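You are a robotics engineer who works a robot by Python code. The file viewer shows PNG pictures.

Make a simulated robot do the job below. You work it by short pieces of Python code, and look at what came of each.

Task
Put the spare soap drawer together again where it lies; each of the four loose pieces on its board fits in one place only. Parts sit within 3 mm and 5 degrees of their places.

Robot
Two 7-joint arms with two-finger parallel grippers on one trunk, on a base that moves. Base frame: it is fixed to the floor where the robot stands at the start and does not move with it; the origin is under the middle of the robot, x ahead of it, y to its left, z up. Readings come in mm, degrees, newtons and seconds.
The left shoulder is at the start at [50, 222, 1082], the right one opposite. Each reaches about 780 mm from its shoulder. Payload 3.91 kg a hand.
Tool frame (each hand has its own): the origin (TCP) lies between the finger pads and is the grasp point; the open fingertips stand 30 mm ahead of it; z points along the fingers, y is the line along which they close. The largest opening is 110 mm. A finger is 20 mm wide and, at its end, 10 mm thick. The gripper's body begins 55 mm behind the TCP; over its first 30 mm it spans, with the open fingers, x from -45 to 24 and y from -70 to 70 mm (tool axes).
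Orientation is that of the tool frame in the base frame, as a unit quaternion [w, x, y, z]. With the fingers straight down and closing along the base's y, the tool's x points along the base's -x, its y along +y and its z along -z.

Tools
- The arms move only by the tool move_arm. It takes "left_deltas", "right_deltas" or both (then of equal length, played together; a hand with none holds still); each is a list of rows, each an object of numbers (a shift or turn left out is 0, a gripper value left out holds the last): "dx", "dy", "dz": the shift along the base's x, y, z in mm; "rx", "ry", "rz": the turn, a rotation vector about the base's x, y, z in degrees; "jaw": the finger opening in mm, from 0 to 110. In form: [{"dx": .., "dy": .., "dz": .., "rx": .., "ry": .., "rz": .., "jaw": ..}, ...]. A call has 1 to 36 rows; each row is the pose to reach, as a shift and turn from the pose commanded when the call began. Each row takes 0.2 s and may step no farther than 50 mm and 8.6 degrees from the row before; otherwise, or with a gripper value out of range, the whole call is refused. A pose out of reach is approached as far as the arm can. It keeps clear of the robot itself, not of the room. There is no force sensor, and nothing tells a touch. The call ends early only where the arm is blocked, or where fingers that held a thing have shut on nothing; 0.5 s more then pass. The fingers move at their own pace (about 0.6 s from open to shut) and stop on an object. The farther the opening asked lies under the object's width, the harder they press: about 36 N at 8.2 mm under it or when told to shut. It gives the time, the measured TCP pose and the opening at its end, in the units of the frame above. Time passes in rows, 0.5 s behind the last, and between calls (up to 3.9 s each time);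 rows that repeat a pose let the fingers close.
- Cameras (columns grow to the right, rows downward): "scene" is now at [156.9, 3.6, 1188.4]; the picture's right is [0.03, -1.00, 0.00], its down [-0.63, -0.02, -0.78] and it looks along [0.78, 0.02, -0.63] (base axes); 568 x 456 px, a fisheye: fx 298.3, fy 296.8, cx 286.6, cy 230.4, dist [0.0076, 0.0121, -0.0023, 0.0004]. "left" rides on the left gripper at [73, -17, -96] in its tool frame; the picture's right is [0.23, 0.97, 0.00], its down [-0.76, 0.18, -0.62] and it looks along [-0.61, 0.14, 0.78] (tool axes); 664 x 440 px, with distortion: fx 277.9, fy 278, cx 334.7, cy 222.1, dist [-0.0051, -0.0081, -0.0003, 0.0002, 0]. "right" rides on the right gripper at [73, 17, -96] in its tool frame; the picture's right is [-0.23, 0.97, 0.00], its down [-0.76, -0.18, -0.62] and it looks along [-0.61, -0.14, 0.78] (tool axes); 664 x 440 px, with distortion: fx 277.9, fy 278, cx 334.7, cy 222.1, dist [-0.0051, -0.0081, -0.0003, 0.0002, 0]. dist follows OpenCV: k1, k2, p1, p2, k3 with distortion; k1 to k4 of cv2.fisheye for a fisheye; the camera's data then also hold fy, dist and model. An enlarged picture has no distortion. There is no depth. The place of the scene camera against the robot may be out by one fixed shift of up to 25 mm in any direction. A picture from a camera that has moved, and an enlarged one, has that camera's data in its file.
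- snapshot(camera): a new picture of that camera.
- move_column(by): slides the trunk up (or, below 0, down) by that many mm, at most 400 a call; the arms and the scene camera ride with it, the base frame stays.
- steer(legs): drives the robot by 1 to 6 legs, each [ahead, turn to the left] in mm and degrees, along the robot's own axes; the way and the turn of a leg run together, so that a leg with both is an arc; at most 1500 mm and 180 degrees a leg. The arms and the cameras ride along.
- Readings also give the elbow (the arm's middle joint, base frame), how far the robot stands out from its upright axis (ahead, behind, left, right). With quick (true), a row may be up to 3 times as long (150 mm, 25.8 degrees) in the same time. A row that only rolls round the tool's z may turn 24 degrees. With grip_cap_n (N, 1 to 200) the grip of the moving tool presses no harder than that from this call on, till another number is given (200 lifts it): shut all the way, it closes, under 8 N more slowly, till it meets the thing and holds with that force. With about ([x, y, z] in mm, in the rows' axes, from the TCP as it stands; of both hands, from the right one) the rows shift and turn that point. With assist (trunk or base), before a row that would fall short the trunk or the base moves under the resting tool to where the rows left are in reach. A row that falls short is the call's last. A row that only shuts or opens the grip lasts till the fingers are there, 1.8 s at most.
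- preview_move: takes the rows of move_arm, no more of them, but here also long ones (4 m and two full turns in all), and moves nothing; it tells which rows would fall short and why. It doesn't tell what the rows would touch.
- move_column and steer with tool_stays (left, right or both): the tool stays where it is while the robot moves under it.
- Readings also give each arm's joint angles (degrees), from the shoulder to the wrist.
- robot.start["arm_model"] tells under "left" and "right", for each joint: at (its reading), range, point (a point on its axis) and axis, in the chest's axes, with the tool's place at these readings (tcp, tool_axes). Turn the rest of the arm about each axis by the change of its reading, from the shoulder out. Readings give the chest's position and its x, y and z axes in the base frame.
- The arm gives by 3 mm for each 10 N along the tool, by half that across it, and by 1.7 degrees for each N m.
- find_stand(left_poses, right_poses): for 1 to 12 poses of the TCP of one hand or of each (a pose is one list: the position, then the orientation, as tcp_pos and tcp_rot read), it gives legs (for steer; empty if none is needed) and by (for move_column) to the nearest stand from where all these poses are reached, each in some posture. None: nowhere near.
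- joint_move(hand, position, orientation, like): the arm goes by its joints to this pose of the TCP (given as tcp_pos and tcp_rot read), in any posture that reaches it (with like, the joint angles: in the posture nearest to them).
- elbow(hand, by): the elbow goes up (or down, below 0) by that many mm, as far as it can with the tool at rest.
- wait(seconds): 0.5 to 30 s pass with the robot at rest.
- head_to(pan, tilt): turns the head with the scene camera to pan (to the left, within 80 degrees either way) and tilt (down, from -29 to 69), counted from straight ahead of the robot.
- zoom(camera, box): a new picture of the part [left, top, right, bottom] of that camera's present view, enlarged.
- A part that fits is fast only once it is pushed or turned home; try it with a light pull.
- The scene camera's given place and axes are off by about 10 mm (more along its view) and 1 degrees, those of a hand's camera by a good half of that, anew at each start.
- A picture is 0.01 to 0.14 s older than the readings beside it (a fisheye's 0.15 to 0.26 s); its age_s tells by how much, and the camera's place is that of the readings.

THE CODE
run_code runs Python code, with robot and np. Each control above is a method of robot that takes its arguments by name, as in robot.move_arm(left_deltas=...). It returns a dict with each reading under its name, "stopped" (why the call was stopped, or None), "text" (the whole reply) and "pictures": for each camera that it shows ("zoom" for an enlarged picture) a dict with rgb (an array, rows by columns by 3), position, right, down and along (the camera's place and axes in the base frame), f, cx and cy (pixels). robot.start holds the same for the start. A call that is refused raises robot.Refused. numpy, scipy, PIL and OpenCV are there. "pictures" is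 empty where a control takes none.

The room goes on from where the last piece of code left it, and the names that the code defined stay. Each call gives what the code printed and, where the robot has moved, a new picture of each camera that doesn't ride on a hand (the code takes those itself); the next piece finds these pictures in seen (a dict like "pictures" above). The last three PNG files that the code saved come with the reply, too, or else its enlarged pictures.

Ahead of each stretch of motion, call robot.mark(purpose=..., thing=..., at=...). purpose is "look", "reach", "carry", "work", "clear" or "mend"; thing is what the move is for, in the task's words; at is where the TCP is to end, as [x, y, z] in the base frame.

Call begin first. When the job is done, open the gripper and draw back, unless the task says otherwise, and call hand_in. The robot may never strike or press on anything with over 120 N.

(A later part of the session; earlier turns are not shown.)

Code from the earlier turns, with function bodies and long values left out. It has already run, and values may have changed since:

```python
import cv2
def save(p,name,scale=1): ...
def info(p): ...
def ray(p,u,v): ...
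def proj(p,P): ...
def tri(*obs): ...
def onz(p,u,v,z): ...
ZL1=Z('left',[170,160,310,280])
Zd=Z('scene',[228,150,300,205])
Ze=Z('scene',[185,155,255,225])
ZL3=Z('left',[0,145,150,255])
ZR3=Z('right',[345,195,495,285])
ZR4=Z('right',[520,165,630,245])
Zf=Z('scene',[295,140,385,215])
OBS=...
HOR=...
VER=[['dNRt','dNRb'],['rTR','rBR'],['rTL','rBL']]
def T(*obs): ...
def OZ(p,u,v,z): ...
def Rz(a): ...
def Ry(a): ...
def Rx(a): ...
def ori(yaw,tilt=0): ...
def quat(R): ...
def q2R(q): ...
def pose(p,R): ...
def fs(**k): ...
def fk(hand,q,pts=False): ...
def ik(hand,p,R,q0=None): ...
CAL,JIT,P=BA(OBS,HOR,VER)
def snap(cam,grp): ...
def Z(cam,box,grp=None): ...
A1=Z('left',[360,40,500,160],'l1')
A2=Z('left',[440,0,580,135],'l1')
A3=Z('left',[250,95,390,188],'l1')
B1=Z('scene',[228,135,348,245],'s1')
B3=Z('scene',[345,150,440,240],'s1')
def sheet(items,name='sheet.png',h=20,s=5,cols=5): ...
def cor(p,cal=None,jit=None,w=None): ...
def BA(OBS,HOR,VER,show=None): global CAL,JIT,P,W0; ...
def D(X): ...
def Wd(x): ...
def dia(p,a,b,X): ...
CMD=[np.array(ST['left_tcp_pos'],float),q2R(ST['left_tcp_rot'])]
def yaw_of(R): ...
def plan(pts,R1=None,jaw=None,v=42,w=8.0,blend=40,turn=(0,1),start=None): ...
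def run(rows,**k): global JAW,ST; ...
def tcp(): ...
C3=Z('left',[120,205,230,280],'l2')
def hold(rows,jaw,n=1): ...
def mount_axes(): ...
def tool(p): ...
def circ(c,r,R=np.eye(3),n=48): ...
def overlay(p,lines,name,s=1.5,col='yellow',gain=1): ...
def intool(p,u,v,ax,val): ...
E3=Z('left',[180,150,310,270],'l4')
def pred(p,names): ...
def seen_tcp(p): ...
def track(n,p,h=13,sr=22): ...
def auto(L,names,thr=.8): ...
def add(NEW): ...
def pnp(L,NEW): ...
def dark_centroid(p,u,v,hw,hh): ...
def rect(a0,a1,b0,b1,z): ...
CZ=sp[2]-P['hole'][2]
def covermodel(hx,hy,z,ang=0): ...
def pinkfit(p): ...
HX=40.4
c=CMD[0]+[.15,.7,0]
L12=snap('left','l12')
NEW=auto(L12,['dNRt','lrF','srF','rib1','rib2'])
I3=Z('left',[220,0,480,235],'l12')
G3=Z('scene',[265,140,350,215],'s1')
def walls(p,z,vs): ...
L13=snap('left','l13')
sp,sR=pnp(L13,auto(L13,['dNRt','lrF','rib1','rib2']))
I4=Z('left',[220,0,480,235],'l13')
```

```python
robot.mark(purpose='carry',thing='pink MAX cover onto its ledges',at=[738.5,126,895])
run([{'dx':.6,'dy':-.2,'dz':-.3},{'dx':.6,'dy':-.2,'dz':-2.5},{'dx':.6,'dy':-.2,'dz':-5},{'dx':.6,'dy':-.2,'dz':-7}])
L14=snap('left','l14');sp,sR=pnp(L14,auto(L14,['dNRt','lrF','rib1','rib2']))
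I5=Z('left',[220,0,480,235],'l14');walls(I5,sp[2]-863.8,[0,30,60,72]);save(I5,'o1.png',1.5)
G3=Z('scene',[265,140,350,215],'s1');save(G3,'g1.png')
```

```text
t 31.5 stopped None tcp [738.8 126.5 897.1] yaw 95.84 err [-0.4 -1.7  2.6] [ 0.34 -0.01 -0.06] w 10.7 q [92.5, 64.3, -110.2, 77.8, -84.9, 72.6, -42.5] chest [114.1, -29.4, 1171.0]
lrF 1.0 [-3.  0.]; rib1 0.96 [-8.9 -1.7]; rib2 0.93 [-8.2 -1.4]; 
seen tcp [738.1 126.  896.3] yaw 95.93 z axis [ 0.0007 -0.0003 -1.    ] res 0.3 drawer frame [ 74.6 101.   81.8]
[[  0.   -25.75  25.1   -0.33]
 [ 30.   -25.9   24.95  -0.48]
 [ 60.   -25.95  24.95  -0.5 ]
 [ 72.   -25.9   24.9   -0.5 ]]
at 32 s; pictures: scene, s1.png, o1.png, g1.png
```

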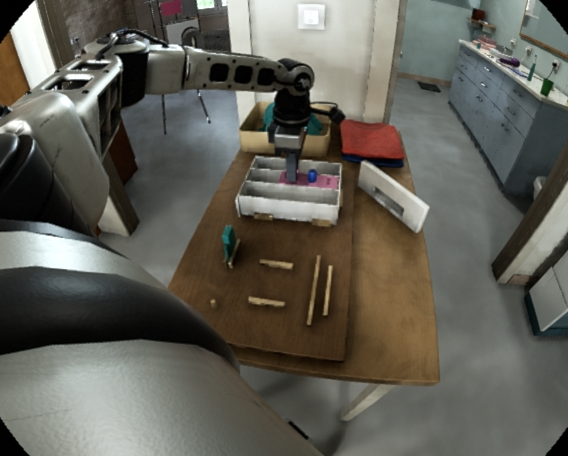

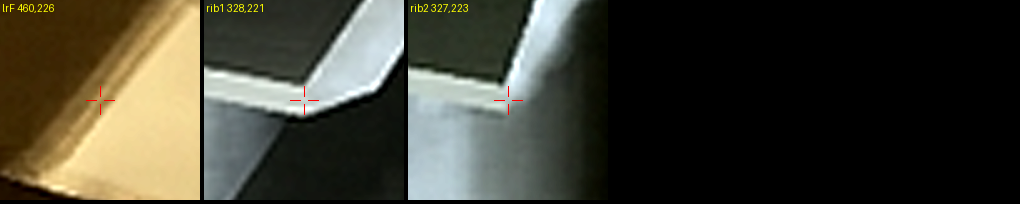

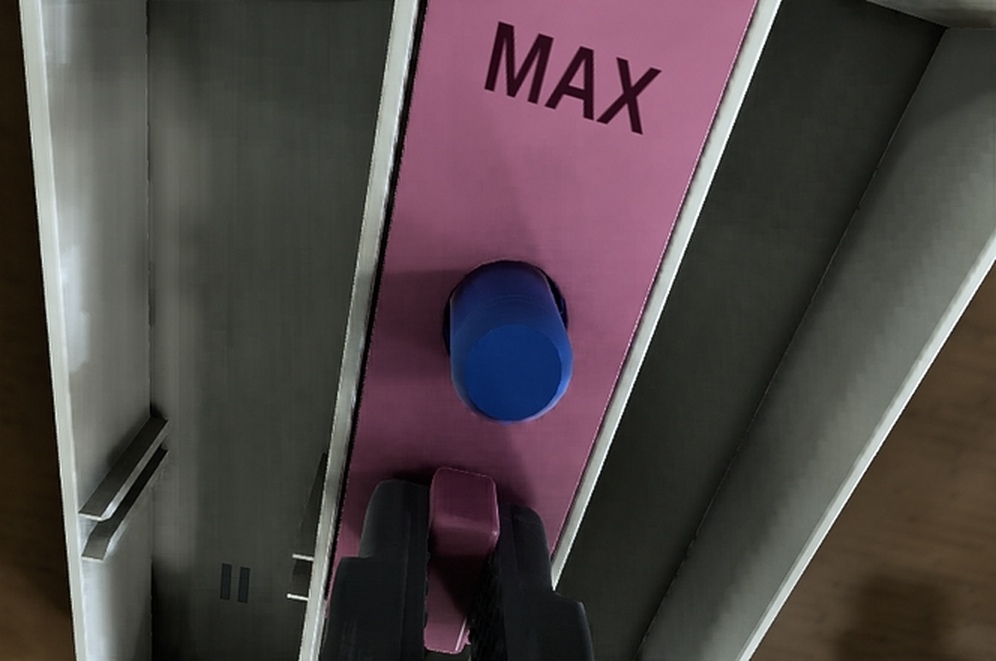

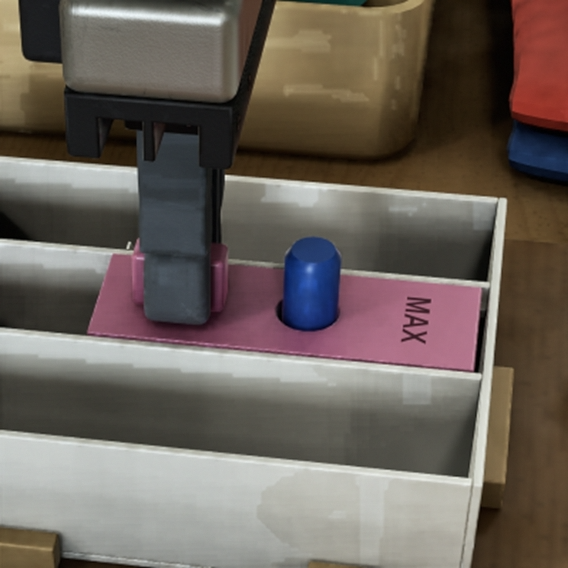

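```python
robot.mark(purpose='work',thing='pink MAX cover: press home and try with a light pull',at=[738.5,126,896])
run([{'dz':-3.5,'dy':-.3},{'dz':-7,'dy':-.3}])
L15=snap('left','l15');sp,sR=pnp(L15,auto(L15,['dNRt','lrF','rib1','rib2']))
G5=Z('scene',[265,140,350,215],'s1')
run([{'dz':4},{'dz':8},{'dz':10.5}])
L16=snap('left','l16');sp,sR=pnp(L16,auto(L16,['dNRt','lrF','rib1','rib2']))
G6=Z('scene',[265,140,350,215],'s1');save(G5,'g1.png');save(G6,'g2.png')
```

```text
t 32.2 stopped None tcp [738.8 126.4 897. ] yaw 95.84 err [-0.4 -1.5  9.5] [ 0.35 -0.17 -0.06] w 10.7 q [92.1, 64.1, -110.0, 77.4, -84.9, 72.5, -42.7] chest [112.6, -29.5, 1171.5]
lrF 1.0 [-3.   1.9]; rib1 0.98 [-9.7  2.1]; rib2 0.92 [-8.6  2.3]; 
seen tcp [738.1 125.6 896. ] yaw 95.92 z axis [ 0.0015 -0.0006 -1.    ] res 0.5 drawer frame [ 74.5 100.7  81.5]
t 33.1 stopped None tcp [739.3 127.4 900.2] yaw 95.84 err [ 0.1 -0.5  2.2] [ 0.5  -0.   -0.06] w 10.7 q [92.7, 64.5, -109.8, 78.0, -85.1, 73.2, -42.3] chest [113.4, -29.7, 1170.9]
lrF 1.0 [12.  1.]; rib1 0.97 [-8.8  3.2]; rib2 0.94 [-8.1  3.9]; 
seen tcp [738.  125.7 898.3] yaw 95.8 z axis [ 0.0016  0.     -1.    ] res 0.3 drawer frame [ 74.5 100.7  83.9]
at 33 s; pictures: scene, s1.png, g1.png, g2.png
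```

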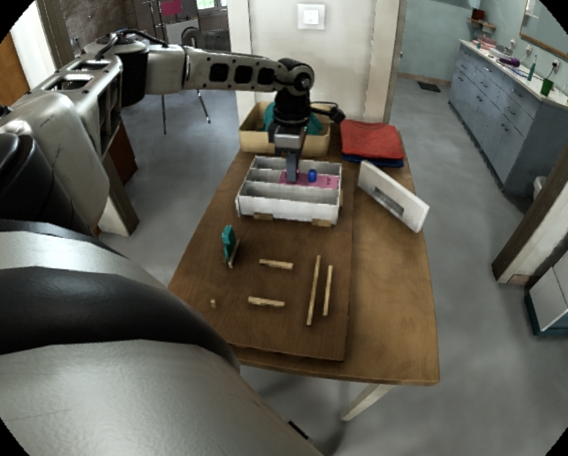

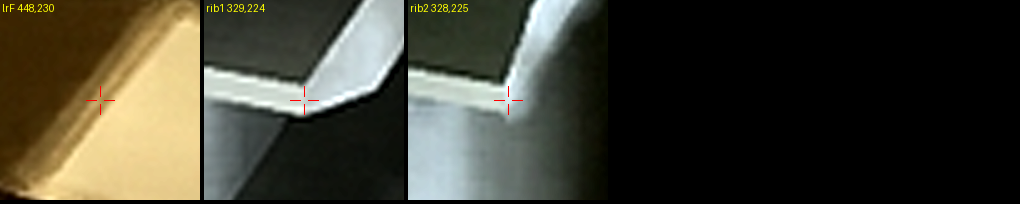

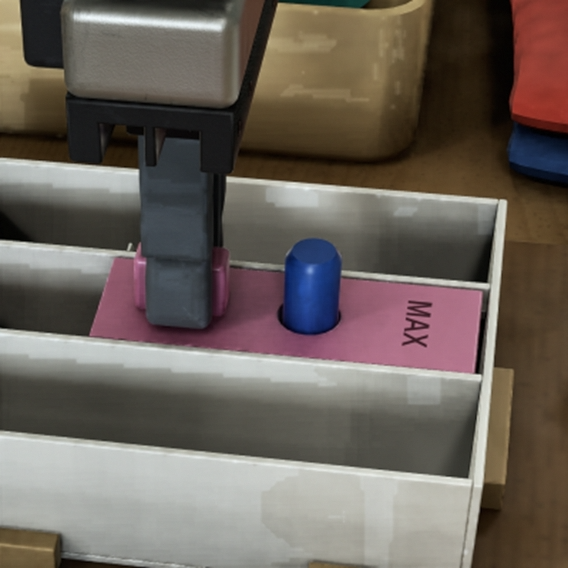

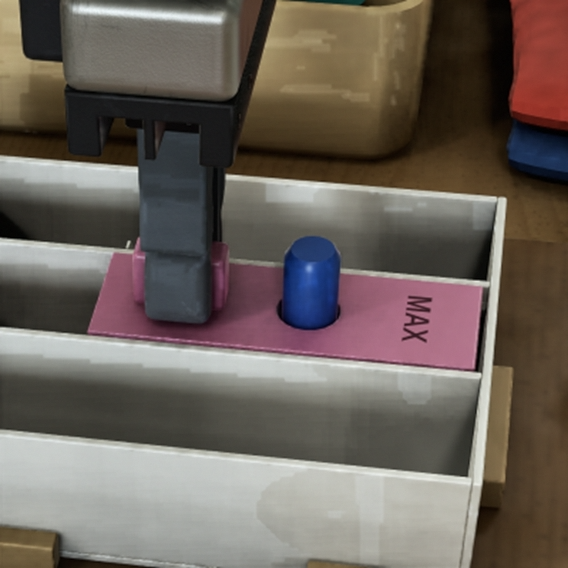

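```python
def span(p,z=32.5):
    g=p['rgb'].astype('f4').mean(2);t=tool(p);out=[]
    for x in np.arange(0,64,4):
        row=[]
        for s in(-1,1):
            ys=s*np.arange(73,80,.02);uv=proj(t,np.stack([ys*0+x,ys,ys*0+z],1)).astype('f4')
            I=cv2.remap(g,uv[None,:,0],uv[None,:,1],cv2.INTER_CUBIC)[0];row.append(ys[np.argmin(np.convolve(np.gradient(I),np.hanning(41),'same'))])
        out.append(row)
    m=np.median(np.array(out),0);w=m[1]-m[0];return m.round(2),round(w,2),round((z-t['position'][2])*150.2/w+t['position'][2],2)
for L in (L14,L15,L16): print(L['grp'],span(L))
for L in (L12,L13): print(L['grp'],span(L,38))
def shift(a,b,box):
    l,t,r,bo=box;A=a['rgb'][t:bo,l:r].astype('f4').mean(2);B=b['rgb'][t:bo,l:r].astype('f4').mean(2)
    return np.round(cv2.phaseCorrelate(A,B,cv2.createHanningWindow((r-l,bo-t),cv2.CV_32F))[0],2)
for a,b in((G3,G5),(G5,G6)): print('MAX',shift(a,b,(385,290,450,355)),'tube',shift(a,b,(280,225,350,265)),'corner',shift(a,b,(460,170,530,240)),'near',shift(a,b,(430,440,510,520)))
```

```text
l14 (array([-75.2 ,  74.21]), np.float64(149.41), np.float64(33.21))
l15 (array([-75.32,  74.47]), np.float64(149.79), np.float64(32.87))
l16 (array([-74.45,  73.14]), np.float64(147.59), np.float64(34.87))
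l12 (array([-73.22,  76.42]), np.float64(149.64), np.float64(38.52))
l13 (array([-75.3 ,  73.28]), np.float64(148.58), np.float64(39.52))
MAX [0.54 3.15] tube [0.84 1.23] corner [0.13 1.55] near [0.04 0.76]
MAX [-0.18 -4.66] tube [-1.22 -1.88] corner [-0.57 -2.07] near [-0.63 -1.31]
at 33 s; pictures: none, as the robot has not moved
```

```python
BA(OBS,HOR,VER,show=['rTR','rTL','rBR','rBL','rib1','rib2','pNb']);O=P['dNRb'].copy()
pc={'NBf':[(Zf,450,466),(ZL3,160,53),(ZR3,106,227),(A3,99,55),(B3,394,501),(C3,366,124)],'NTb':[(A3,46,161),(B3,478,358),(Zf,500,286)],'FTb':[(A3,575,394),(B3,116,116),(Zf,82,143)],'FTf':[(A3,596,360),(B3,91,127),(Zf,61,155)],'FBf':[(A3,573,274),(B3,67,255),(Zf,57,309)]}
pp={k:T(*v)[0] for k,v in pc.items()}
for k,v in pc.items(): print(k,T(*v))
d=pp['FTb']-pp['NTb'];PY=np.degrees(np.arctan2(d[1],d[0]));e=pp['FBf']-pp['NBf'];print(PY,np.degrees(np.arctan2(e[1],e[0])),np.linalg.norm(d))
PC=(pp['FTb']+pp['NTb']+pp['FBf']+pp['NBf'])/4;PC[2]=(pp['FTb'][2]+pp['NTb'][2])/2;print(PC)
def Dp(X): return (Rz(-PY)@(np.array(X)-PC)).round(1)
for k in pp: print(k,Dp(pp[k]))
zb=pp['NBf'][2]
print('hook',Dp(OZ(C3,246,151,zb)),Dp(OZ(C3,266,151,zb)),'back corner',Dp(OZ(C3,283,123,zb)))
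def box(c,R,h):
    s=np.array([(-1,-1),(1,-1),(1,1),(-1,1),(-1,-1)]);L=[np.c_[s*h[:2],np.full(5,z*h[2])] for z in(-1,1)]+[np.array([[*(a*h[:2]),-h[2]],[*(a*h[:2]),h[2]]]) for a in s[:4]]
    return [np.array(c)+l@R.T for l in L]
overlay(cor(A3),box(PC-[0,0,35.3],Rz(PY),np.array([96.5,7.5,35.3])),'o1.png',col='red')
```

```text
cost 39.7 W0 [0.24 0.85 0.03] [2.02 2.34 0.21]
scene [-7.39  9.51  8.72 -0.01 -0.33  0.86] [4.07 4.03 4.17 0.45 0.48 0.55]
left [-0.22 -0.48 -8.21  0.58  0.45 -0.05] [0.57 0.52 0.81 0.14 0.17 0.16]
right [-1.8   4.11 -4.15 -0.1  -0.25  0.15] [0.84 0.76 0.81 0.26 0.27 0.21]
l0 [ 0.2  -1.22  0.88  0.09 -0.12 -0.05]
l1 [ 0.69  0.   -0.48  0.05 -0.01 -0.08]
l11 [ 0.23 -0.57 -0.83 -0.08 -0.    0.02]
l2 [ 0.21  0.61 -1.17 -0.03  0.03  0.05]
l4 [-0.67 -1.56  1.06 -0.01  0.05  0.08]
l5 [ 0.06 -0.38 -0.13  0.    0.06 -0.07]
l6 [ 0.25  0.19  0.05 -0.    0.22 -0.07]
l9 [-0.46  0.5  -0.39  0.28 -0.04  0.1 ]
r0 [ 0.09  0.8  -0.16 -0.04 -0.04  0.01]
s0 [-0.06  0.6  -0.84 -0.07 -0.13  0.21]
s1 [-0.92  0.58  1.6   0.06 -0.14  0.34]
pNb [644.9 219.6 814.3] [1.1 1.2 1.5] 
rTR [ 740.1 -118.8  835.3] [1.2 1.1 1.5] [[-0.2, 0.2], [-2.0, 0.8], [0.6, -0.3], [0.0, 1.7]]
rBR [ 739.8 -118.9  812. ] [1.2 1.1 1.6] 
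rTL [805.2 -44.1 835.3] [1.3 1.1 1.5] 
rBL [805.3 -44.1 812. ] [1.3 1.1 1.6] [[0.1, -1.7], [0.6, -0.2], [-0.9, -0.3], [-0.4, 0.3]]
rib1 [805.  148.4 861.8] [1.1 1.6 2.2] 
rib2 [803.5 157.8 863.3] [1.1 1.6 2. ] 
NBf (array([ 709.6, -154.2,  801.4]), [0.5, 0.6, 0.6, 0.5, 0.6, 0.6])
NTb (array([ 721. , -163.7,  870.4]), [0.1, 0.5, 0.4])
FTb (array([848.7, -19.1, 869.5]), [0.1, 0.4, 0.3])
FTf (array([837.6,  -9.7, 869.3]), [0.2, 0.2, 0.2])
FBf (array([837.1,  -9.9, 798.3]), [0.2, 0.6, 0.5])
48.551444242106 48.53696125068858 192.917754496573
[779.1   -86.725 869.95 ]
NBf [-96.6   7.4 -68.6]
NTb [-96.2  -7.4   0.4]
FTb [96.8 -7.4 -0.5]
FTf [96.5  7.1 -0.7]
FBf [ 96.    7.4 -71.7]
hook [-90.6 -15.4 -68.6] [-90.5 -11.8 -68.6] back corner [-96.9  -6.4 -68.6]
at 33 s; pictures: o1.png
```

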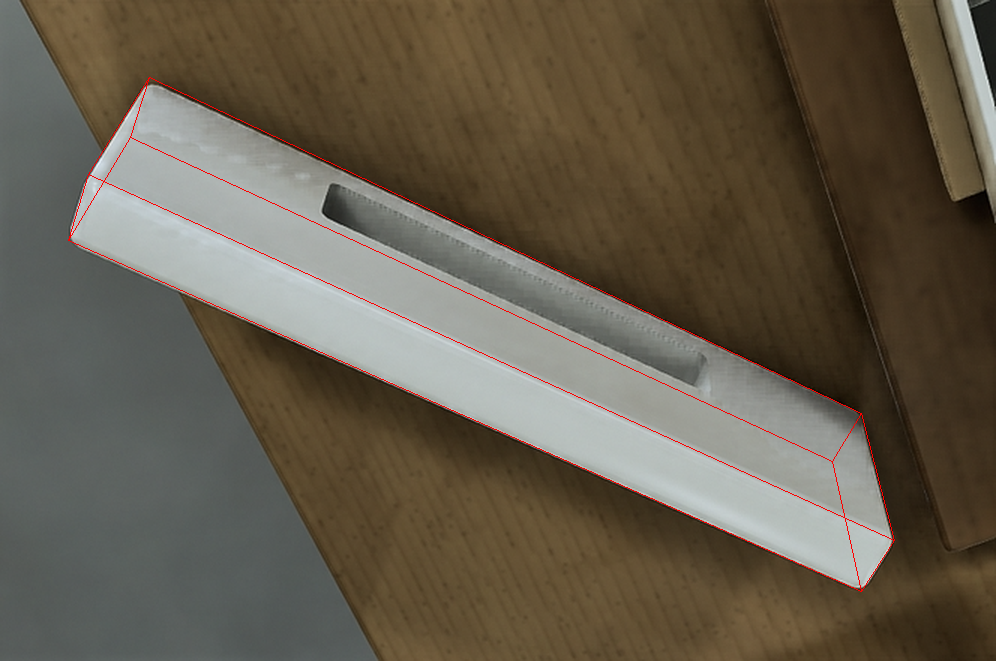

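```python
OFF=18.
PG=PC+Rz(PY)@[-OFF,0,0]
robot.mark(purpose='work',thing='pink MAX cover: press home',at=[738.5,126,896])
run([{'dz':-4},{'dz':-9},{'dz':-12.5},{'dz':-9},{'dz':-4}])
robot.mark(purpose='clear',thing='pink MAX cover',at=[738.5,126,950])
run([{'jaw':30.}])
c=CMD[0].copy();g=np.array([PG[0]+.8,PG[1]+1.5,914])
rows=plan([[c[0],c[1],960],[g[0],g[1],955],g],Rx(-.4)@ori(PY),jaw=56,blend=30,turn=(.08,.95))
t=robot.preview_move(left_deltas=rows)['text'];print(len(rows),t)
if t.startswith('every row'):
    robot.mark(purpose='reach',thing='white front panel (loose piece)',at=[float(PG[0]),float(PG[1]),883])
    run(rows)
    L17=snap('left','l17');save(L17,'l17.png',1.5)
    G7=Z('scene',[228,135,348,245],'s1');save(G7,'g1.png')
```

```text
t 34.4 stopped None tcp [737.8 126.5 897.4] yaw 95.84 err [-1.4 -1.4  3.4] [ 0.5  -0.   -0.06] w 10.7 q [92.1, 64.4, -109.6, 77.8, -85.2, 72.9, -42.4] chest [113.5, -29.7, 1170.7]
t 35.0 stopped None tcp [737.7 126.6 897.5] yaw 95.84 err [-1.5 -1.3  3.5] [ 0.5  -0.   -0.06] w 29.9 q [92.1, 64.4, -109.6, 77.8, -85.2, 72.8, -42.4] chest [113.4, -29.6, 1171.0]
11 every row is in reach
t 37.7 stopped None tcp [ 767.2 -100.5  914.7] yaw 48.26 err [-0.8 -1.8  0.7] [ 0.49 -0.21 -0.29] w 55.3 q [87.7, 23.9, -103.1, 42.5, -81.3, 78.8, -84.5] chest [113.7, -29.9, 1172.0]
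at 38 s; pictures: scene, l17.png, g1.png
```

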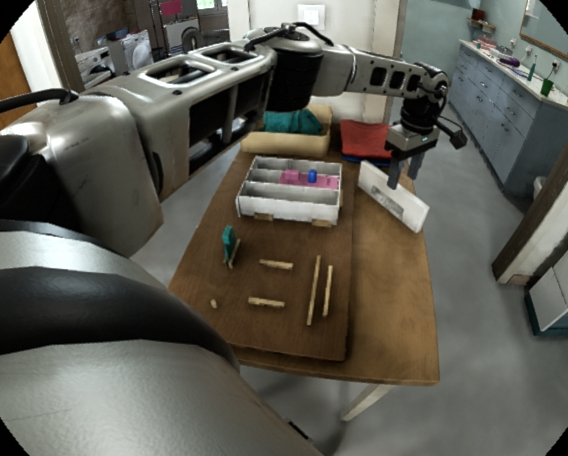

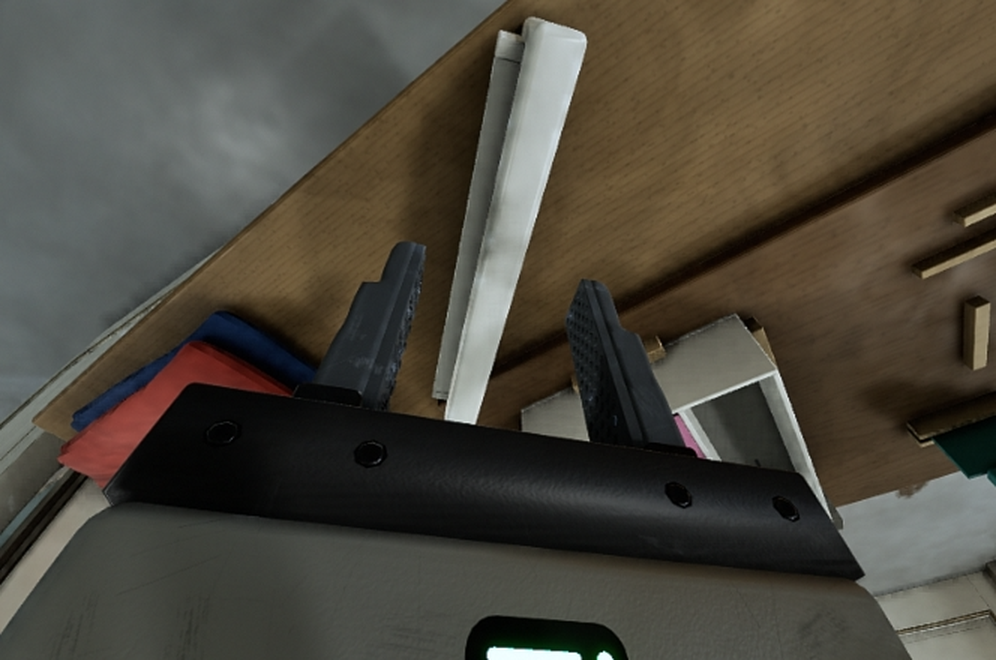

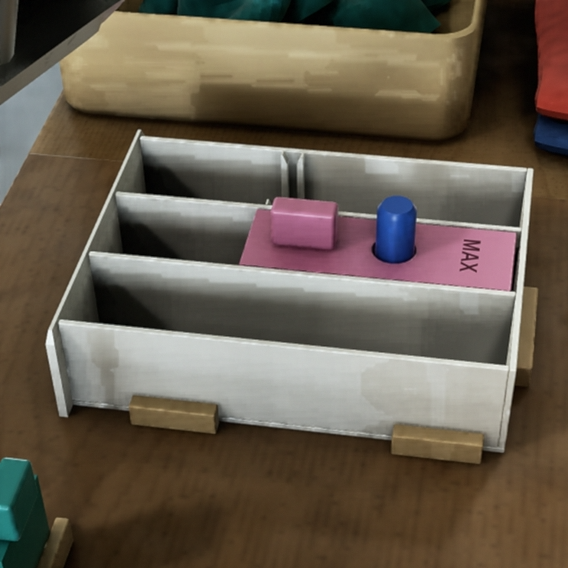

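```python
J1=Z('left',[300,0,420,80],'l17');J2=Z('left',[255,220,365,293],'l17');J3=Z('left',[250,0,450,290],'l17')
```

```text
at 38 s; pictures: 201_zoom.png, 202_zoom.png, 203_zoom.png
```

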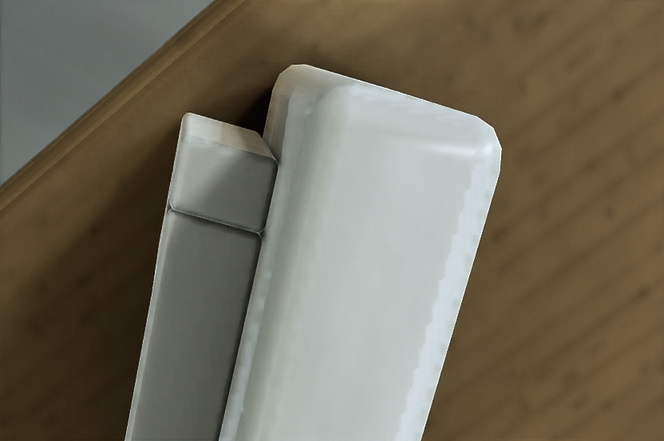

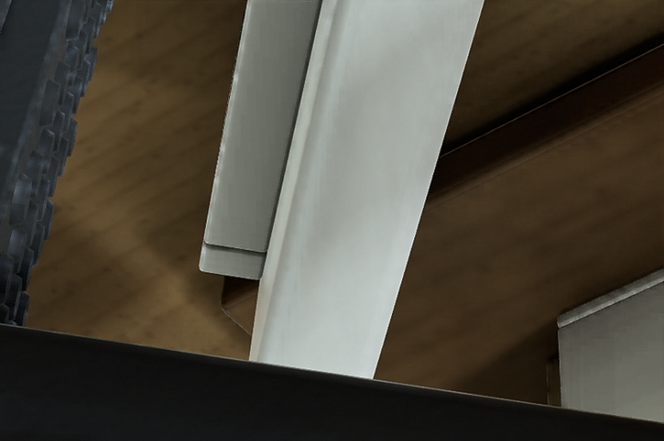

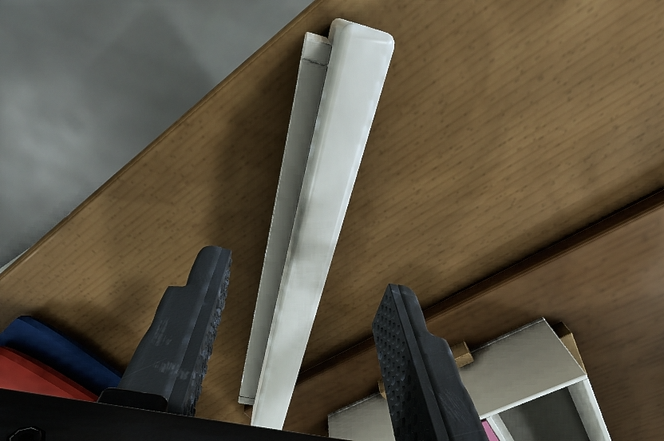

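```python
J4=Z('left',[470,195,590,275],'l17');J5=Z('left',[570,120,664,200],'l17')
NEW=pred(J4,['dNRt','dNRb'])+pred(J5,['lrF','srF']);print([(n,round(u,1),round(v,1)) for n,p,u,v in NEW]);sheet(NEW,'s1.png',h=60,s=2,cols=4)
for h in (10,15,20,25,30):
    z=PC[2]-h;print(h,[Dp(OZ(p,u,v,z))[:2].tolist() for p,u,v in[(J1,180,136),(J1,168,207),(J2,203,241),(J2,199,271)]])
print('bottom',Dp(OZ(J1,185,111,800.5)),Dp(OZ(J1,283,59,800.5)))
print('front sil',[Dp(OZ(p,u,v,PC[2]-2.5)) for p,u,v in[(J1,500,172),(J1,421,440),(J2,484,0),(J2,372,379)]])
print('back sil',[Dp(OZ(p,u,v,PC[2]-2.5)) for p,u,v in[(J2,249,359),(J2,256,310)]],'near end',Dp(OZ(J1,480,117,PC[2]-3)))
```

```text
[('dNRt', np.float64(272.5), np.float64(268.3)), ('dNRb', np.float64(117.5), np.float64(61.2)), ('lrF', np.float64(325.0), np.float64(341.6)), ('srF', np.float64(493.2), np.float64(145.6))]
10 [[-88.3, -17.8], [-83.2, -17.7], [68.8, -17.6], [74.7, -17.4]]
15 [[-88.1, -17.8], [-82.8, -17.7], [74.2, -17.6], [80.3, -17.4]]
20 [[-87.9, -17.7], [-82.4, -17.7], [79.5, -17.6], [85.7, -17.4]]
25 [[-87.6, -17.7], [-82.1, -17.6], [84.8, -17.6], [91.2, -17.4]]
30 [[-87.4, -17.7], [-81.6, -17.7], [90.1, -17.5], [96.7, -17.3]]
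bottom [-88.  -17.5 -69.5] [-95.1  -7.8 -69.5]
front sil [array([-92.2,   7.9,  -2.6]), array([-72. ,   8. ,  -2.6]), array([15.7,  8. , -2.6]), array([82.3,  7.9, -2.6])]
back sil [array([82. , -8.8, -2.6]), array([72.2, -9.4, -2.6])] near end [-95.3   5.2  -3. ]
at 38 s; pictures: s1.png
```

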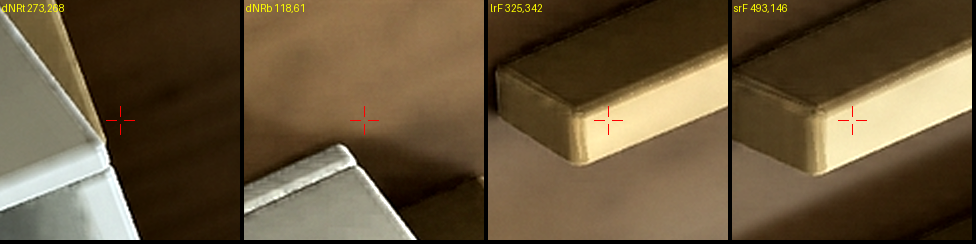

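```python
NEW=[('dNRt',J4,264.5,279.8),('dNRb',J4,107,72.7),('lrF',J5,311.5,351.6),('srF',J5,476.7,157.6)]
sp,sR=pnp(L17,NEW)
for h in (10,15,20,25,30):
    z=PC[2]-h;print(h,[Dp(OZ(p,u,v,z))[:2].tolist() for p,u,v in[(J1,180,136),(J1,168,207),(J2,203,241),(J2,199,271)]])
print('bottom',Dp(OZ(J1,185,111,800.5)),Dp(OZ(J1,283,59,800.5)),Dp(T((J1,185,111),(C3,246,151))[0]))
print('front sil',[Dp(OZ(p,u,v,PC[2]-2.5)) for p,u,v in[(J1,500,172),(J1,421,440),(J2,484,0),(J2,372,379)]])
print('back sil',[Dp(OZ(p,u,v,PC[2]-2.5)) for p,u,v in[(J2,249,359),(J2,256,310)]],'near end',Dp(OZ(J1,480,117,PC[2]-3)))
print('hook edge seen in C3 up to',Dp(OZ(C3,131,299,835)),Dp(OZ(C3,131,299,845)))
```

```text
seen tcp [767.4 -99.9 912.1] yaw 48.41 z axis [-0.0013 -0.0027 -1.    ] res 0.8 drawer frame [  80.4 -126.8   97.7]
10 [[-89.4, -16.9], [-84.3, -16.7], [65.5, -16.4], [71.1, -16.2]]
15 [[-89.2, -16.8], [-84.0, -16.7], [70.6, -16.3], [76.6, -16.1]]
20 [[-88.9, -16.8], [-83.6, -16.7], [75.9, -16.3], [82.0, -16.1]]
25 [[-88.8, -16.8], [-83.2, -16.6], [81.1, -16.3], [87.3, -16.0]]
30 [[-88.6, -16.7], [-82.8, -16.6], [86.3, -16.2], [92.8, -16.0]]
bottom [-89.5 -16.5 -69.5] [-96.6  -6.7 -69.5] [-89.5 -16.5 -69.9]
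front sil [array([-93.2,   8.6,  -2.6]), array([-73.2,   8.7,  -2.6]), array([13.4,  8.8, -2.6]), array([78.6,  8.8, -2.6])]
back sil [array([78.2, -7.8, -2.6]), array([68.6, -8.3, -2.6])] near end [-96.2   6.   -3. ]
hook edge seen in C3 up to [-87.  -19.2 -35. ] [-96.8  -9.4 -25. ]
at 38 s; pictures: none, as the robot has not moved
```

```python
tgt=PC+Rz(PY)@[-OFF,.5,10.5];dR=ori(PY+.07)@sR.T;print(tgt-sp)
rows=hold(plan([CMD[0]+tgt-sp],dR@CMD[1],v=18,jaw=36),0)
run(rows)
L18=snap('left','l18');save(L18,'l18.png',1.5)
K1=Z('left',[300,0,435,90],'l18');save(K1,'k1.png')
```

```text
[ -0.59244722  -0.00301986 -31.63122516]
t 39.3 stopped None tcp [ 766.7 -101.4  883.4] yaw 48.26 err [-0.7 -2.7  1. ] [ 0.34 -0.13 -0.5 ] w 15.3 q [84.4, 22.6, -103.2, 39.8, -81.7, 76.0, -85.5] chest [113.7, -29.9, 1172.0]
at 39 s; pictures: scene, l18.png, k1.png
```

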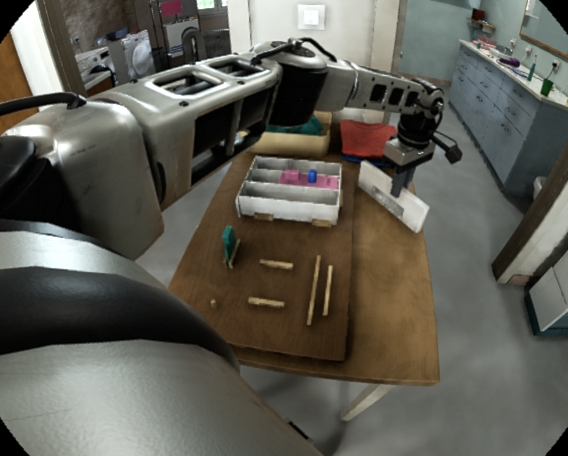

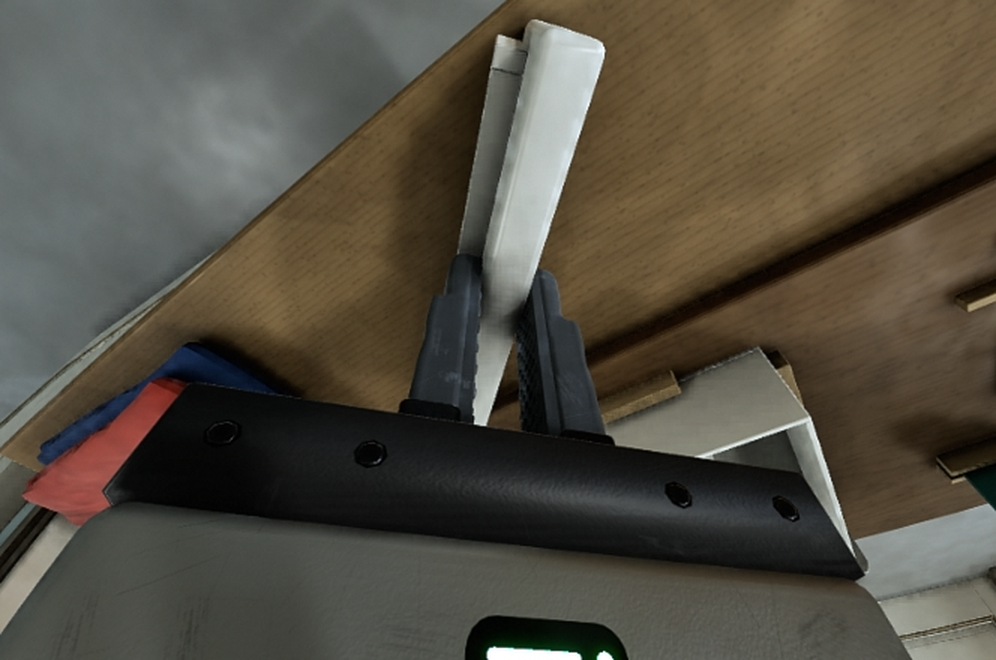

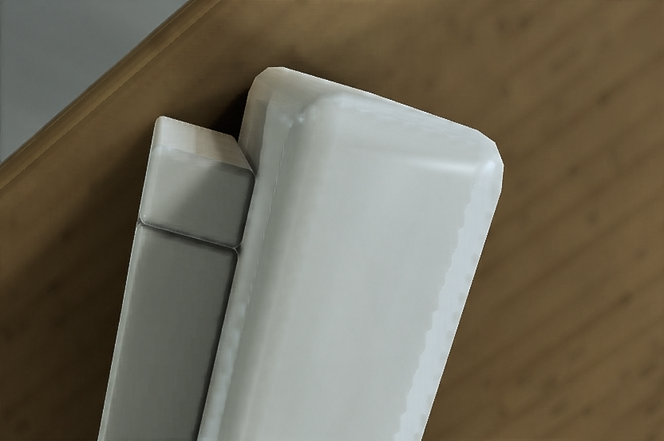

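```python
add(NEW)
sp,sR=pnp(L18,auto(L18,['dNRt','dNRb','lrF']));PZ=sp[2]-PC[2];PR=sR.copy();print('top in tool',PZ)
print('hook bottom corner',intool(K1,157,115,2,PZ+70),'hook top corner',intool(K1,148,147,2,PZ+25),'seam',intool(K1,138,222,2,PZ+25),intool(K1,239,251,2,PZ+25))
print('bar edge',intool(K1,98,440,2,PZ+25.5),'panel bottom corner',intool(K1,260,60,2,PZ+68),'front',intool(K1,501,195,2,PZ+2.5),intool(K1,420,440,2,PZ+2.5),'end',intool(K1,476,128,2,PZ+3))
print('plate near bottom outer',D(P['pNb']),'inner',D(T((Ze,144,500),(ZR4,312,110),(B1,66,416),(ZL1,466,53))[0]))
print('near shoulder outer',D(T((B1,44,346),(Ze,98,371),(ZR4,425,182))[0]),'inner',D(T((Ze,112,371),(ZR4,412,187))[0]))
print('near top',D(T((B1,46,329),(Ze,98,347),(ZR4,432,205))[0]),D(T((Ze,104,346),(ZR4,427,206))[0]))
print('far top',D(T((A2,409,363),(B1,136,129),(Ze,181,93),(E3,170,389))[0]),D(T((A2,405,364),(E3,170,385))[0]),'far shoulder',D(T((A2,394,366),(E3,167,368))[0]),D(OZ(E3,167,368,O[2]+44)),D(OZ(E3,184,335,O[2]+30)))
print('top edge',D(OZ(E3,400,425,O[2]+49.5)),D(OZ(E3,400,420,O[2]+49.5)),D(OZ(A2,426,0,O[2]+49.5)),D(OZ(A2,421,0,O[2]+49.5)))
```

```text
dNRt 0.93 [-2.2  3.8]; dNRb 0.93 [-5.1  4. ]; lrF 0.98 [-1.5 -0.6]; 
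seen tcp [ 766.  -100.6  882.3] yaw 48.26 z axis [-0.0007 -0.0036 -1.    ] res 0.5 drawer frame [  79.  -127.3   67.9]
top in tool 12.373744083803217
hook bottom corner [ 70.8 -17.3  82.4] hook top corner [ 70.2 -17.8  37.4] seam [ 64.7 -17.5  37.4] [64.7 -8.2 37.4]
bar edge [ 46.4 -17.4  37.9] panel bottom corner [78.2 -7.5 80.4] front [74.6  7.9 14.9] [57.6  7.8 14.9] end [78.   4.7 15.4]
plate near bottom outer [ -8.6 203.6  -0.1] inner [ -8.5 199.6   0.1]
near shoulder outer [ -9.6 203.   44.5] inner [ -8.2 199.9  44. ]
near top [ -3.6 203.2  48.7] [ -4.2 201.4  49.4]
far top [155.1 203.2  49.1] [154.9 201.3  49.6] far shoulder [156.6 199.   45.4] [157.4 200.7  44. ] [157.7 201.1  30. ]
top edge [ 91.8 203.3  49.5] [ 91.9 201.2  49.5] [ 14.6 202.6  49.5] [ 14.  200.8  49.5]
at 39 s; pictures: s1.png
```

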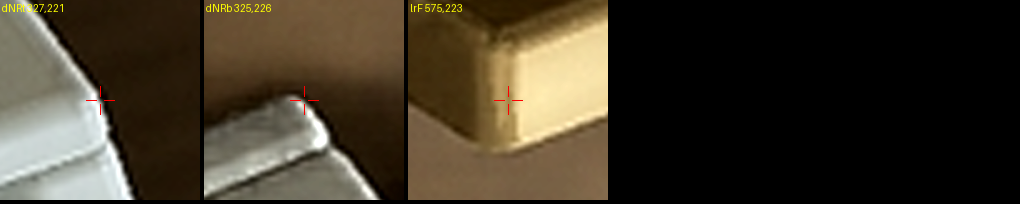

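```python
PT=np.array([55.7,213.0])
tg=Wd([*PT,138.5]);g=tg+[1,1.8,-1]
robot.mark(purpose='carry',thing='white front panel onto the drawer\'s front plate',at=[float(tg[0]),float(tg[1]),904])
c=CMD[0].copy()
rows=plan([[c[0],c[1],1003],[g[0],g[1],1000],g],Rx(-.5)@ori(6.1),blend=35,turn=(.17,.92))
t=robot.preview_move(left_deltas=rows)['text'];print(len(rows),t)
if t.startswith('every row'):
    run(rows)
    L19=snap('left','l19');save(L19,'l19.png',1.5)
    K2=Z('left',[300,0,435,90],'l19');save(K2,'k1.png')
    G8=Z('scene',[205,115,315,230],'s1');save(G8,'g1.png',1.5)
```

```text
15 every row is in reach
t 42.7 stopped None tcp [708.4 236.  951.4] yaw 5.85 err [-0.5 -1.4 -0.5] [ 0.07 -0.48 -0.25] w 15.3 q [98.0, 84.0, -104.3, 86.7, -88.6, 83.1, -142.4] chest [113.8, -29.8, 1171.5]
at 43 s; pictures: scene, l19.png, k1.png, g1.png
```

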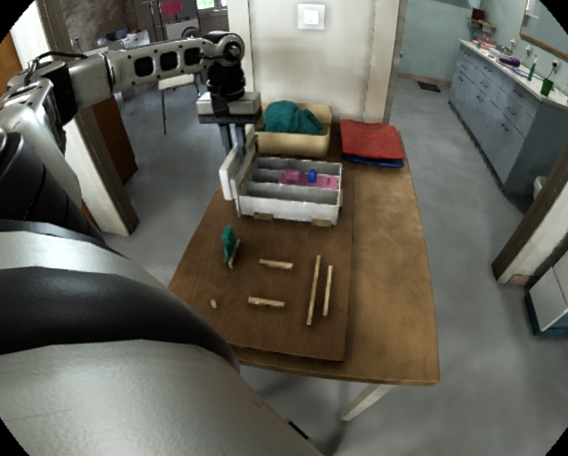

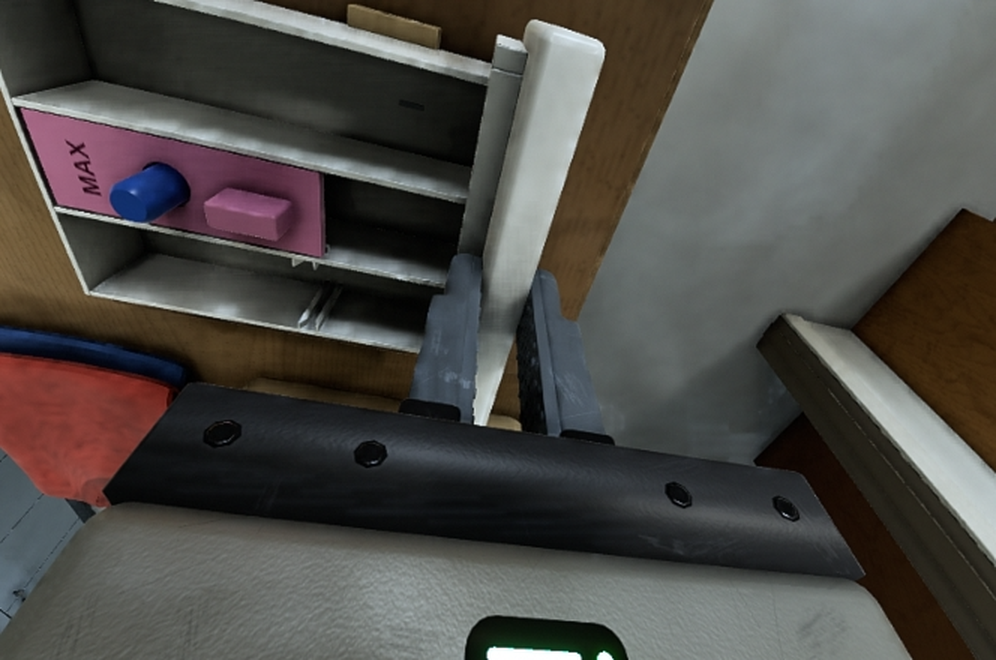

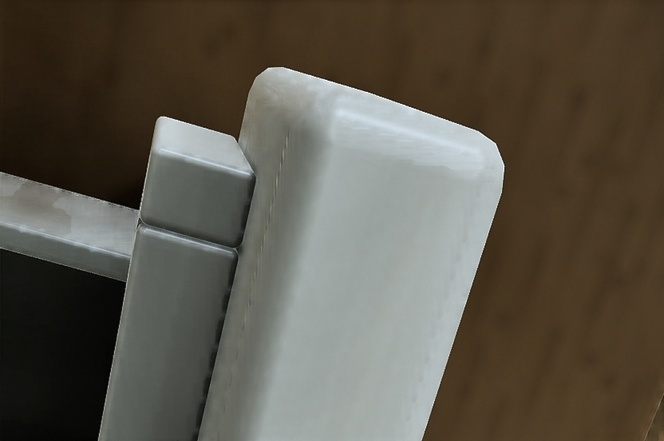

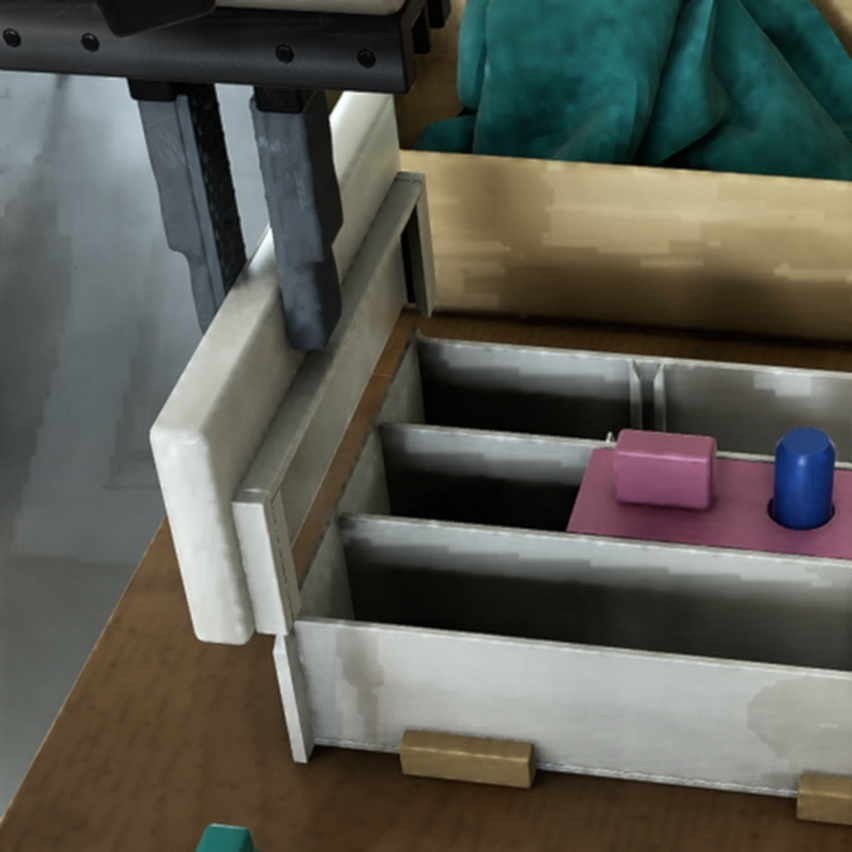

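```python
M1=Z('left',[215,0,345,86],'l19');M2=Z('left',[160,155,280,235],'l19');M3=Z('left',[0,50,130,210],'l19')
print(pred(M2,['rib1','rib2'])[0][2:],pred(M2,['rib1','rib2'])[1][2:],pred(M3,['dFRt'])[0][2:])
```

```text
(np.float64(227.0470339136366), np.float64(324.94657337174414)) (np.float64(285.9215354658319), np.float64(339.1839858526065)) (np.float64(193.8426811219822), np.float64(400.46117560262087))
at 43 s; pictures: 219_zoom.png, 220_zoom.png, 221_zoom.png
```

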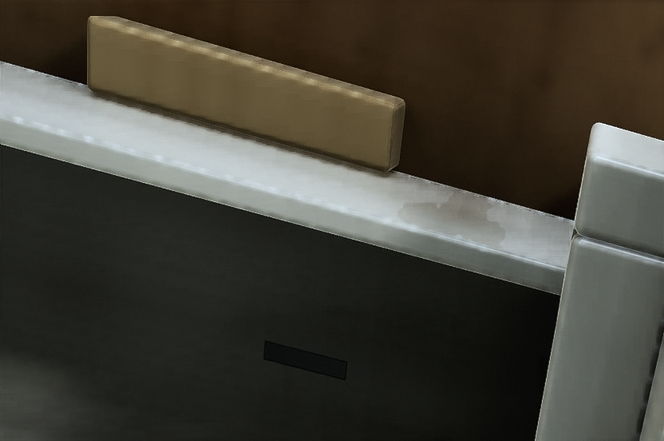

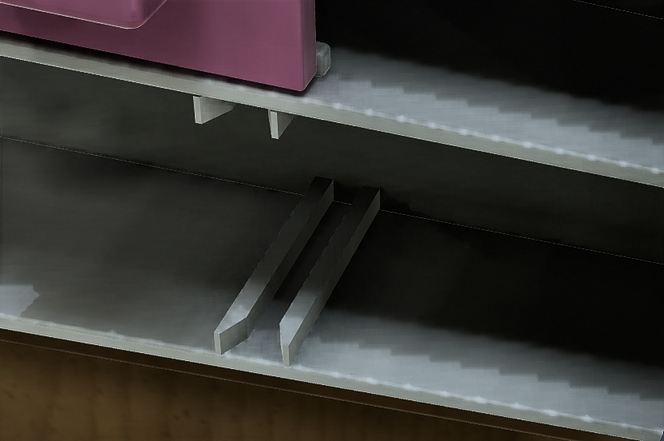

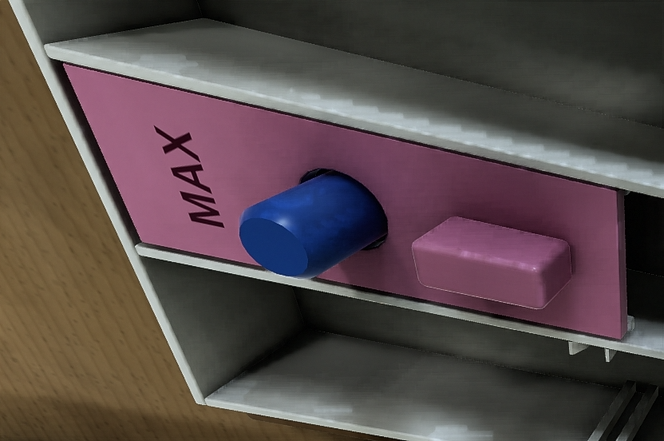

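```python
NEW=[('mI',M1,305.5,360),('mI',A2,252.5,83),('clL',M1,398,108),('clL',Ze,245,461),('clL',B1,128,409),('clL',ZR4,228,156),('clR',M1,88,27),('clR',Ze,387,453),('clR',B1,212,417),('clR',A2,181,21),
('rib1',M2,219,334),('rib1',A1,490,309),('rib2',M2,288,345),('rib2',A1,515,301),('ledge',M2,327,44),('dFRt',M3,197,404),('w1R',M3,45,45),('w1R',A1,168,195),('w1R',Zd,472,294),('w1R',B1,513,293)]
sheet(NEW,'s1.png')
```

```text
at 43 s; pictures: s1.png
```

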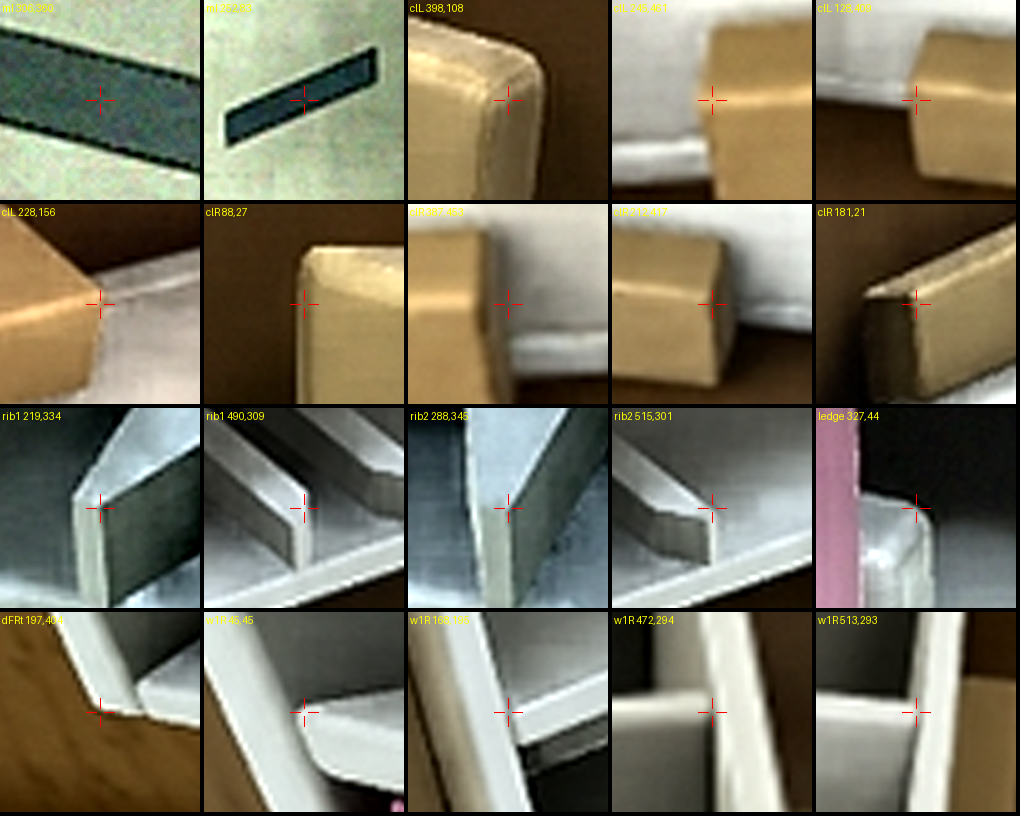

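```python
for n in('rib1','rib2'): OBS[n]=[o for o in OBS[n] if o[0] is not A1]
NEW=[('mI',M1,305.5,360),('mI',A2,252,82.3),('clL',M1,397,105),('clL',Ze,243,462),('clL',B1,127,407),('clL',ZR4,228,154),('clR',M1,88,21),('clR',Ze,381,452),('clR',B1,211,415),('clR',A2,180.5,20),
('rib1',M2,219.6,333.8),('rib1',A1,491.3,311.5),('rib2',M2,289,345.7),('rib2',A1,515.8,302.7),('ledge',M2,323,50),('dFRt',M3,197,404),('w1R',M3,44,45),('w1R',A1,168,195),('w1R',Zd,472,294),('w1R',B1,513,293)]
add(NEW);HOR[2].append('w1R')
BA(OBS,HOR,VER,show=['mI','clL','clR','rib1','rib2','ledge','dFRt','w1R']);O=P['dNRb'].copy()
for n in ['dNRt','dFRt','dNLt','w1L','w2L','w3L','pNb','w1R','rib1','rib2','mI','post']: print(n,D(P[n]))
sp,sR=seen_tcp(L19);print('tcp in drawer',D(sp),'yaw',yaw_of(sR),'z',sR[:,2].round(4))
print('hook bottom corner',intool(K2,157,115,2,PZ+70),'seam',intool(K2,138,222,2,PZ+25),intool(K2,239,251,2,PZ+25))
for x in (64.7,-104): print('slot mouth',D(sp+sR@[x,-8.1,82]),D(sp+sR@[x,-14,82]))
print('near wall top edges in tool',[intool(K2,u,v,2,sp[2]-O[2]-49.5) for u,v in[(0,222),(0,248),(130,255),(126,282)]])
G9=Z('scene',[220,170,260,215],'s1');G10=Z('scene',[235,130,275,170],'s1')
```

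```text
cost 46.5 W0 [0.2  0.48 0.07] [1.9  2.29 0.21]
scene [-6.96  9.75  8.68  0.01 -0.37  0.86] [4.04 4.01 4.14 0.45 0.49 0.55]
left [-0.3  -0.2  -8.22  0.69  0.48 -0.05] [0.53 0.49 0.78 0.13 0.15 0.15]
right [-1.89  4.08 -4.13 -0.11 -0.21  0.15] [0.82 0.75 0.81 0.26 0.26 0.21]
l0 [ 0.28 -1.09  0.72  0.03 -0.12 -0.05]
l1 [ 0.96 -0.06 -0.1  -0.02 -0.02 -0.12]
l11 [ 0.06 -0.22 -0.85 -0.07 -0.02 -0.03]
l17 [ 0.35 -0.99  0.01  0.2   0.16  0.1 ]
l19 [-0.14  0.33 -0.38  0.1  -0.03  0.12]
l2 [ 0.09  0.53 -1.19 -0.06  0.01  0.05]
l4 [-0.62 -1.31  0.94 -0.04  0.01  0.02]
l5 [-0.04 -0.16 -0.19 -0.01  0.04 -0.11]
l6 [ 0.14  0.32  0.   -0.02  0.2  -0.11]
l9 [-0.43  0.24 -0.29  0.19 -0.04  0.1 ]
r0 [-0.03  0.74 -0.02 -0.04 -0.04  0.01]
s0 [-0.19  0.51 -0.82 -0.07 -0.13  0.22]
s1 [-0.74  0.69  1.57  0.08 -0.17  0.33]
dFRt [824.   34.  863.4] [0.9 0.9 1.2] 
ledge [754.2 157.  857.2] [0.9 0.9 1.2] [[0.0, -1.1], [-0.0, -0.4], [-0.6, 2.3], [-0.9, -1.7], [0.4, -0.1], [-0.3, 2.4]]
rib1 [804.8 147.7 863.8] [0.9 1.  1.2] 
rib2 [803.6 158.  863.7] [0.9 1.  1.2] 
mI [684.2 179.8 817.3] [0.9 1.  1.7] 
clL [648.8 186.2 824.7] [0.9 0.9 1.4] 
clR [653.2 146.7 825.5] [0.8 0.9 1.3] 
w1R [723.9  26.6 863.6] [0.8 0.8 1.2] [[-0.1, 0.3], [0.8, 0.1], [0.2, 0.4], [0.2, 1.7]]
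dNRt [ 0.5 -0.  49.1]
dFRt [150.3   0.5  49.1]
dNLt [  0.7 199.7  49.1]
w1L [ 50.  199.8  49.2]
w2L [ 97.6 199.9  49.3]
w3L [146.9 200.1  49.4]
pNb [ -8.8 203.7  -0.1]
w1R [50.   3.4 49.4]
rib1 [142.9 115.5  49.5]
rib2 [142.8 125.9  49.4]
mI [ 26.3 159.9   3. ]
post [75.2 60.3 39.4]
tcp in drawer [ 56.1 213.7 138.3] yaw 5.800514311554213 z [ 0.0053 -0.0081 -1.    ]
hook bottom corner [ 71.  -17.3  82.4] seam [ 64.8 -17.5  37.4] [64.7 -8.2 37.4]
slot mouth [ -8.2 205.   56.1] [ -8.2 199.2  56.1]
slot mouth [160.5 204.8  56.8] [160.5 198.9  56.9]
near wall top edges in tool [array([ 56.1, -33.4,  88.8]), array([ 53.5, -33. ,  88.8]), array([ 56.4, -17.4,  88.8]), array([ 53.5, -17.3,  88.8])]
at 43 s; pictures: 222_zoom.png, 223_zoom.png
```

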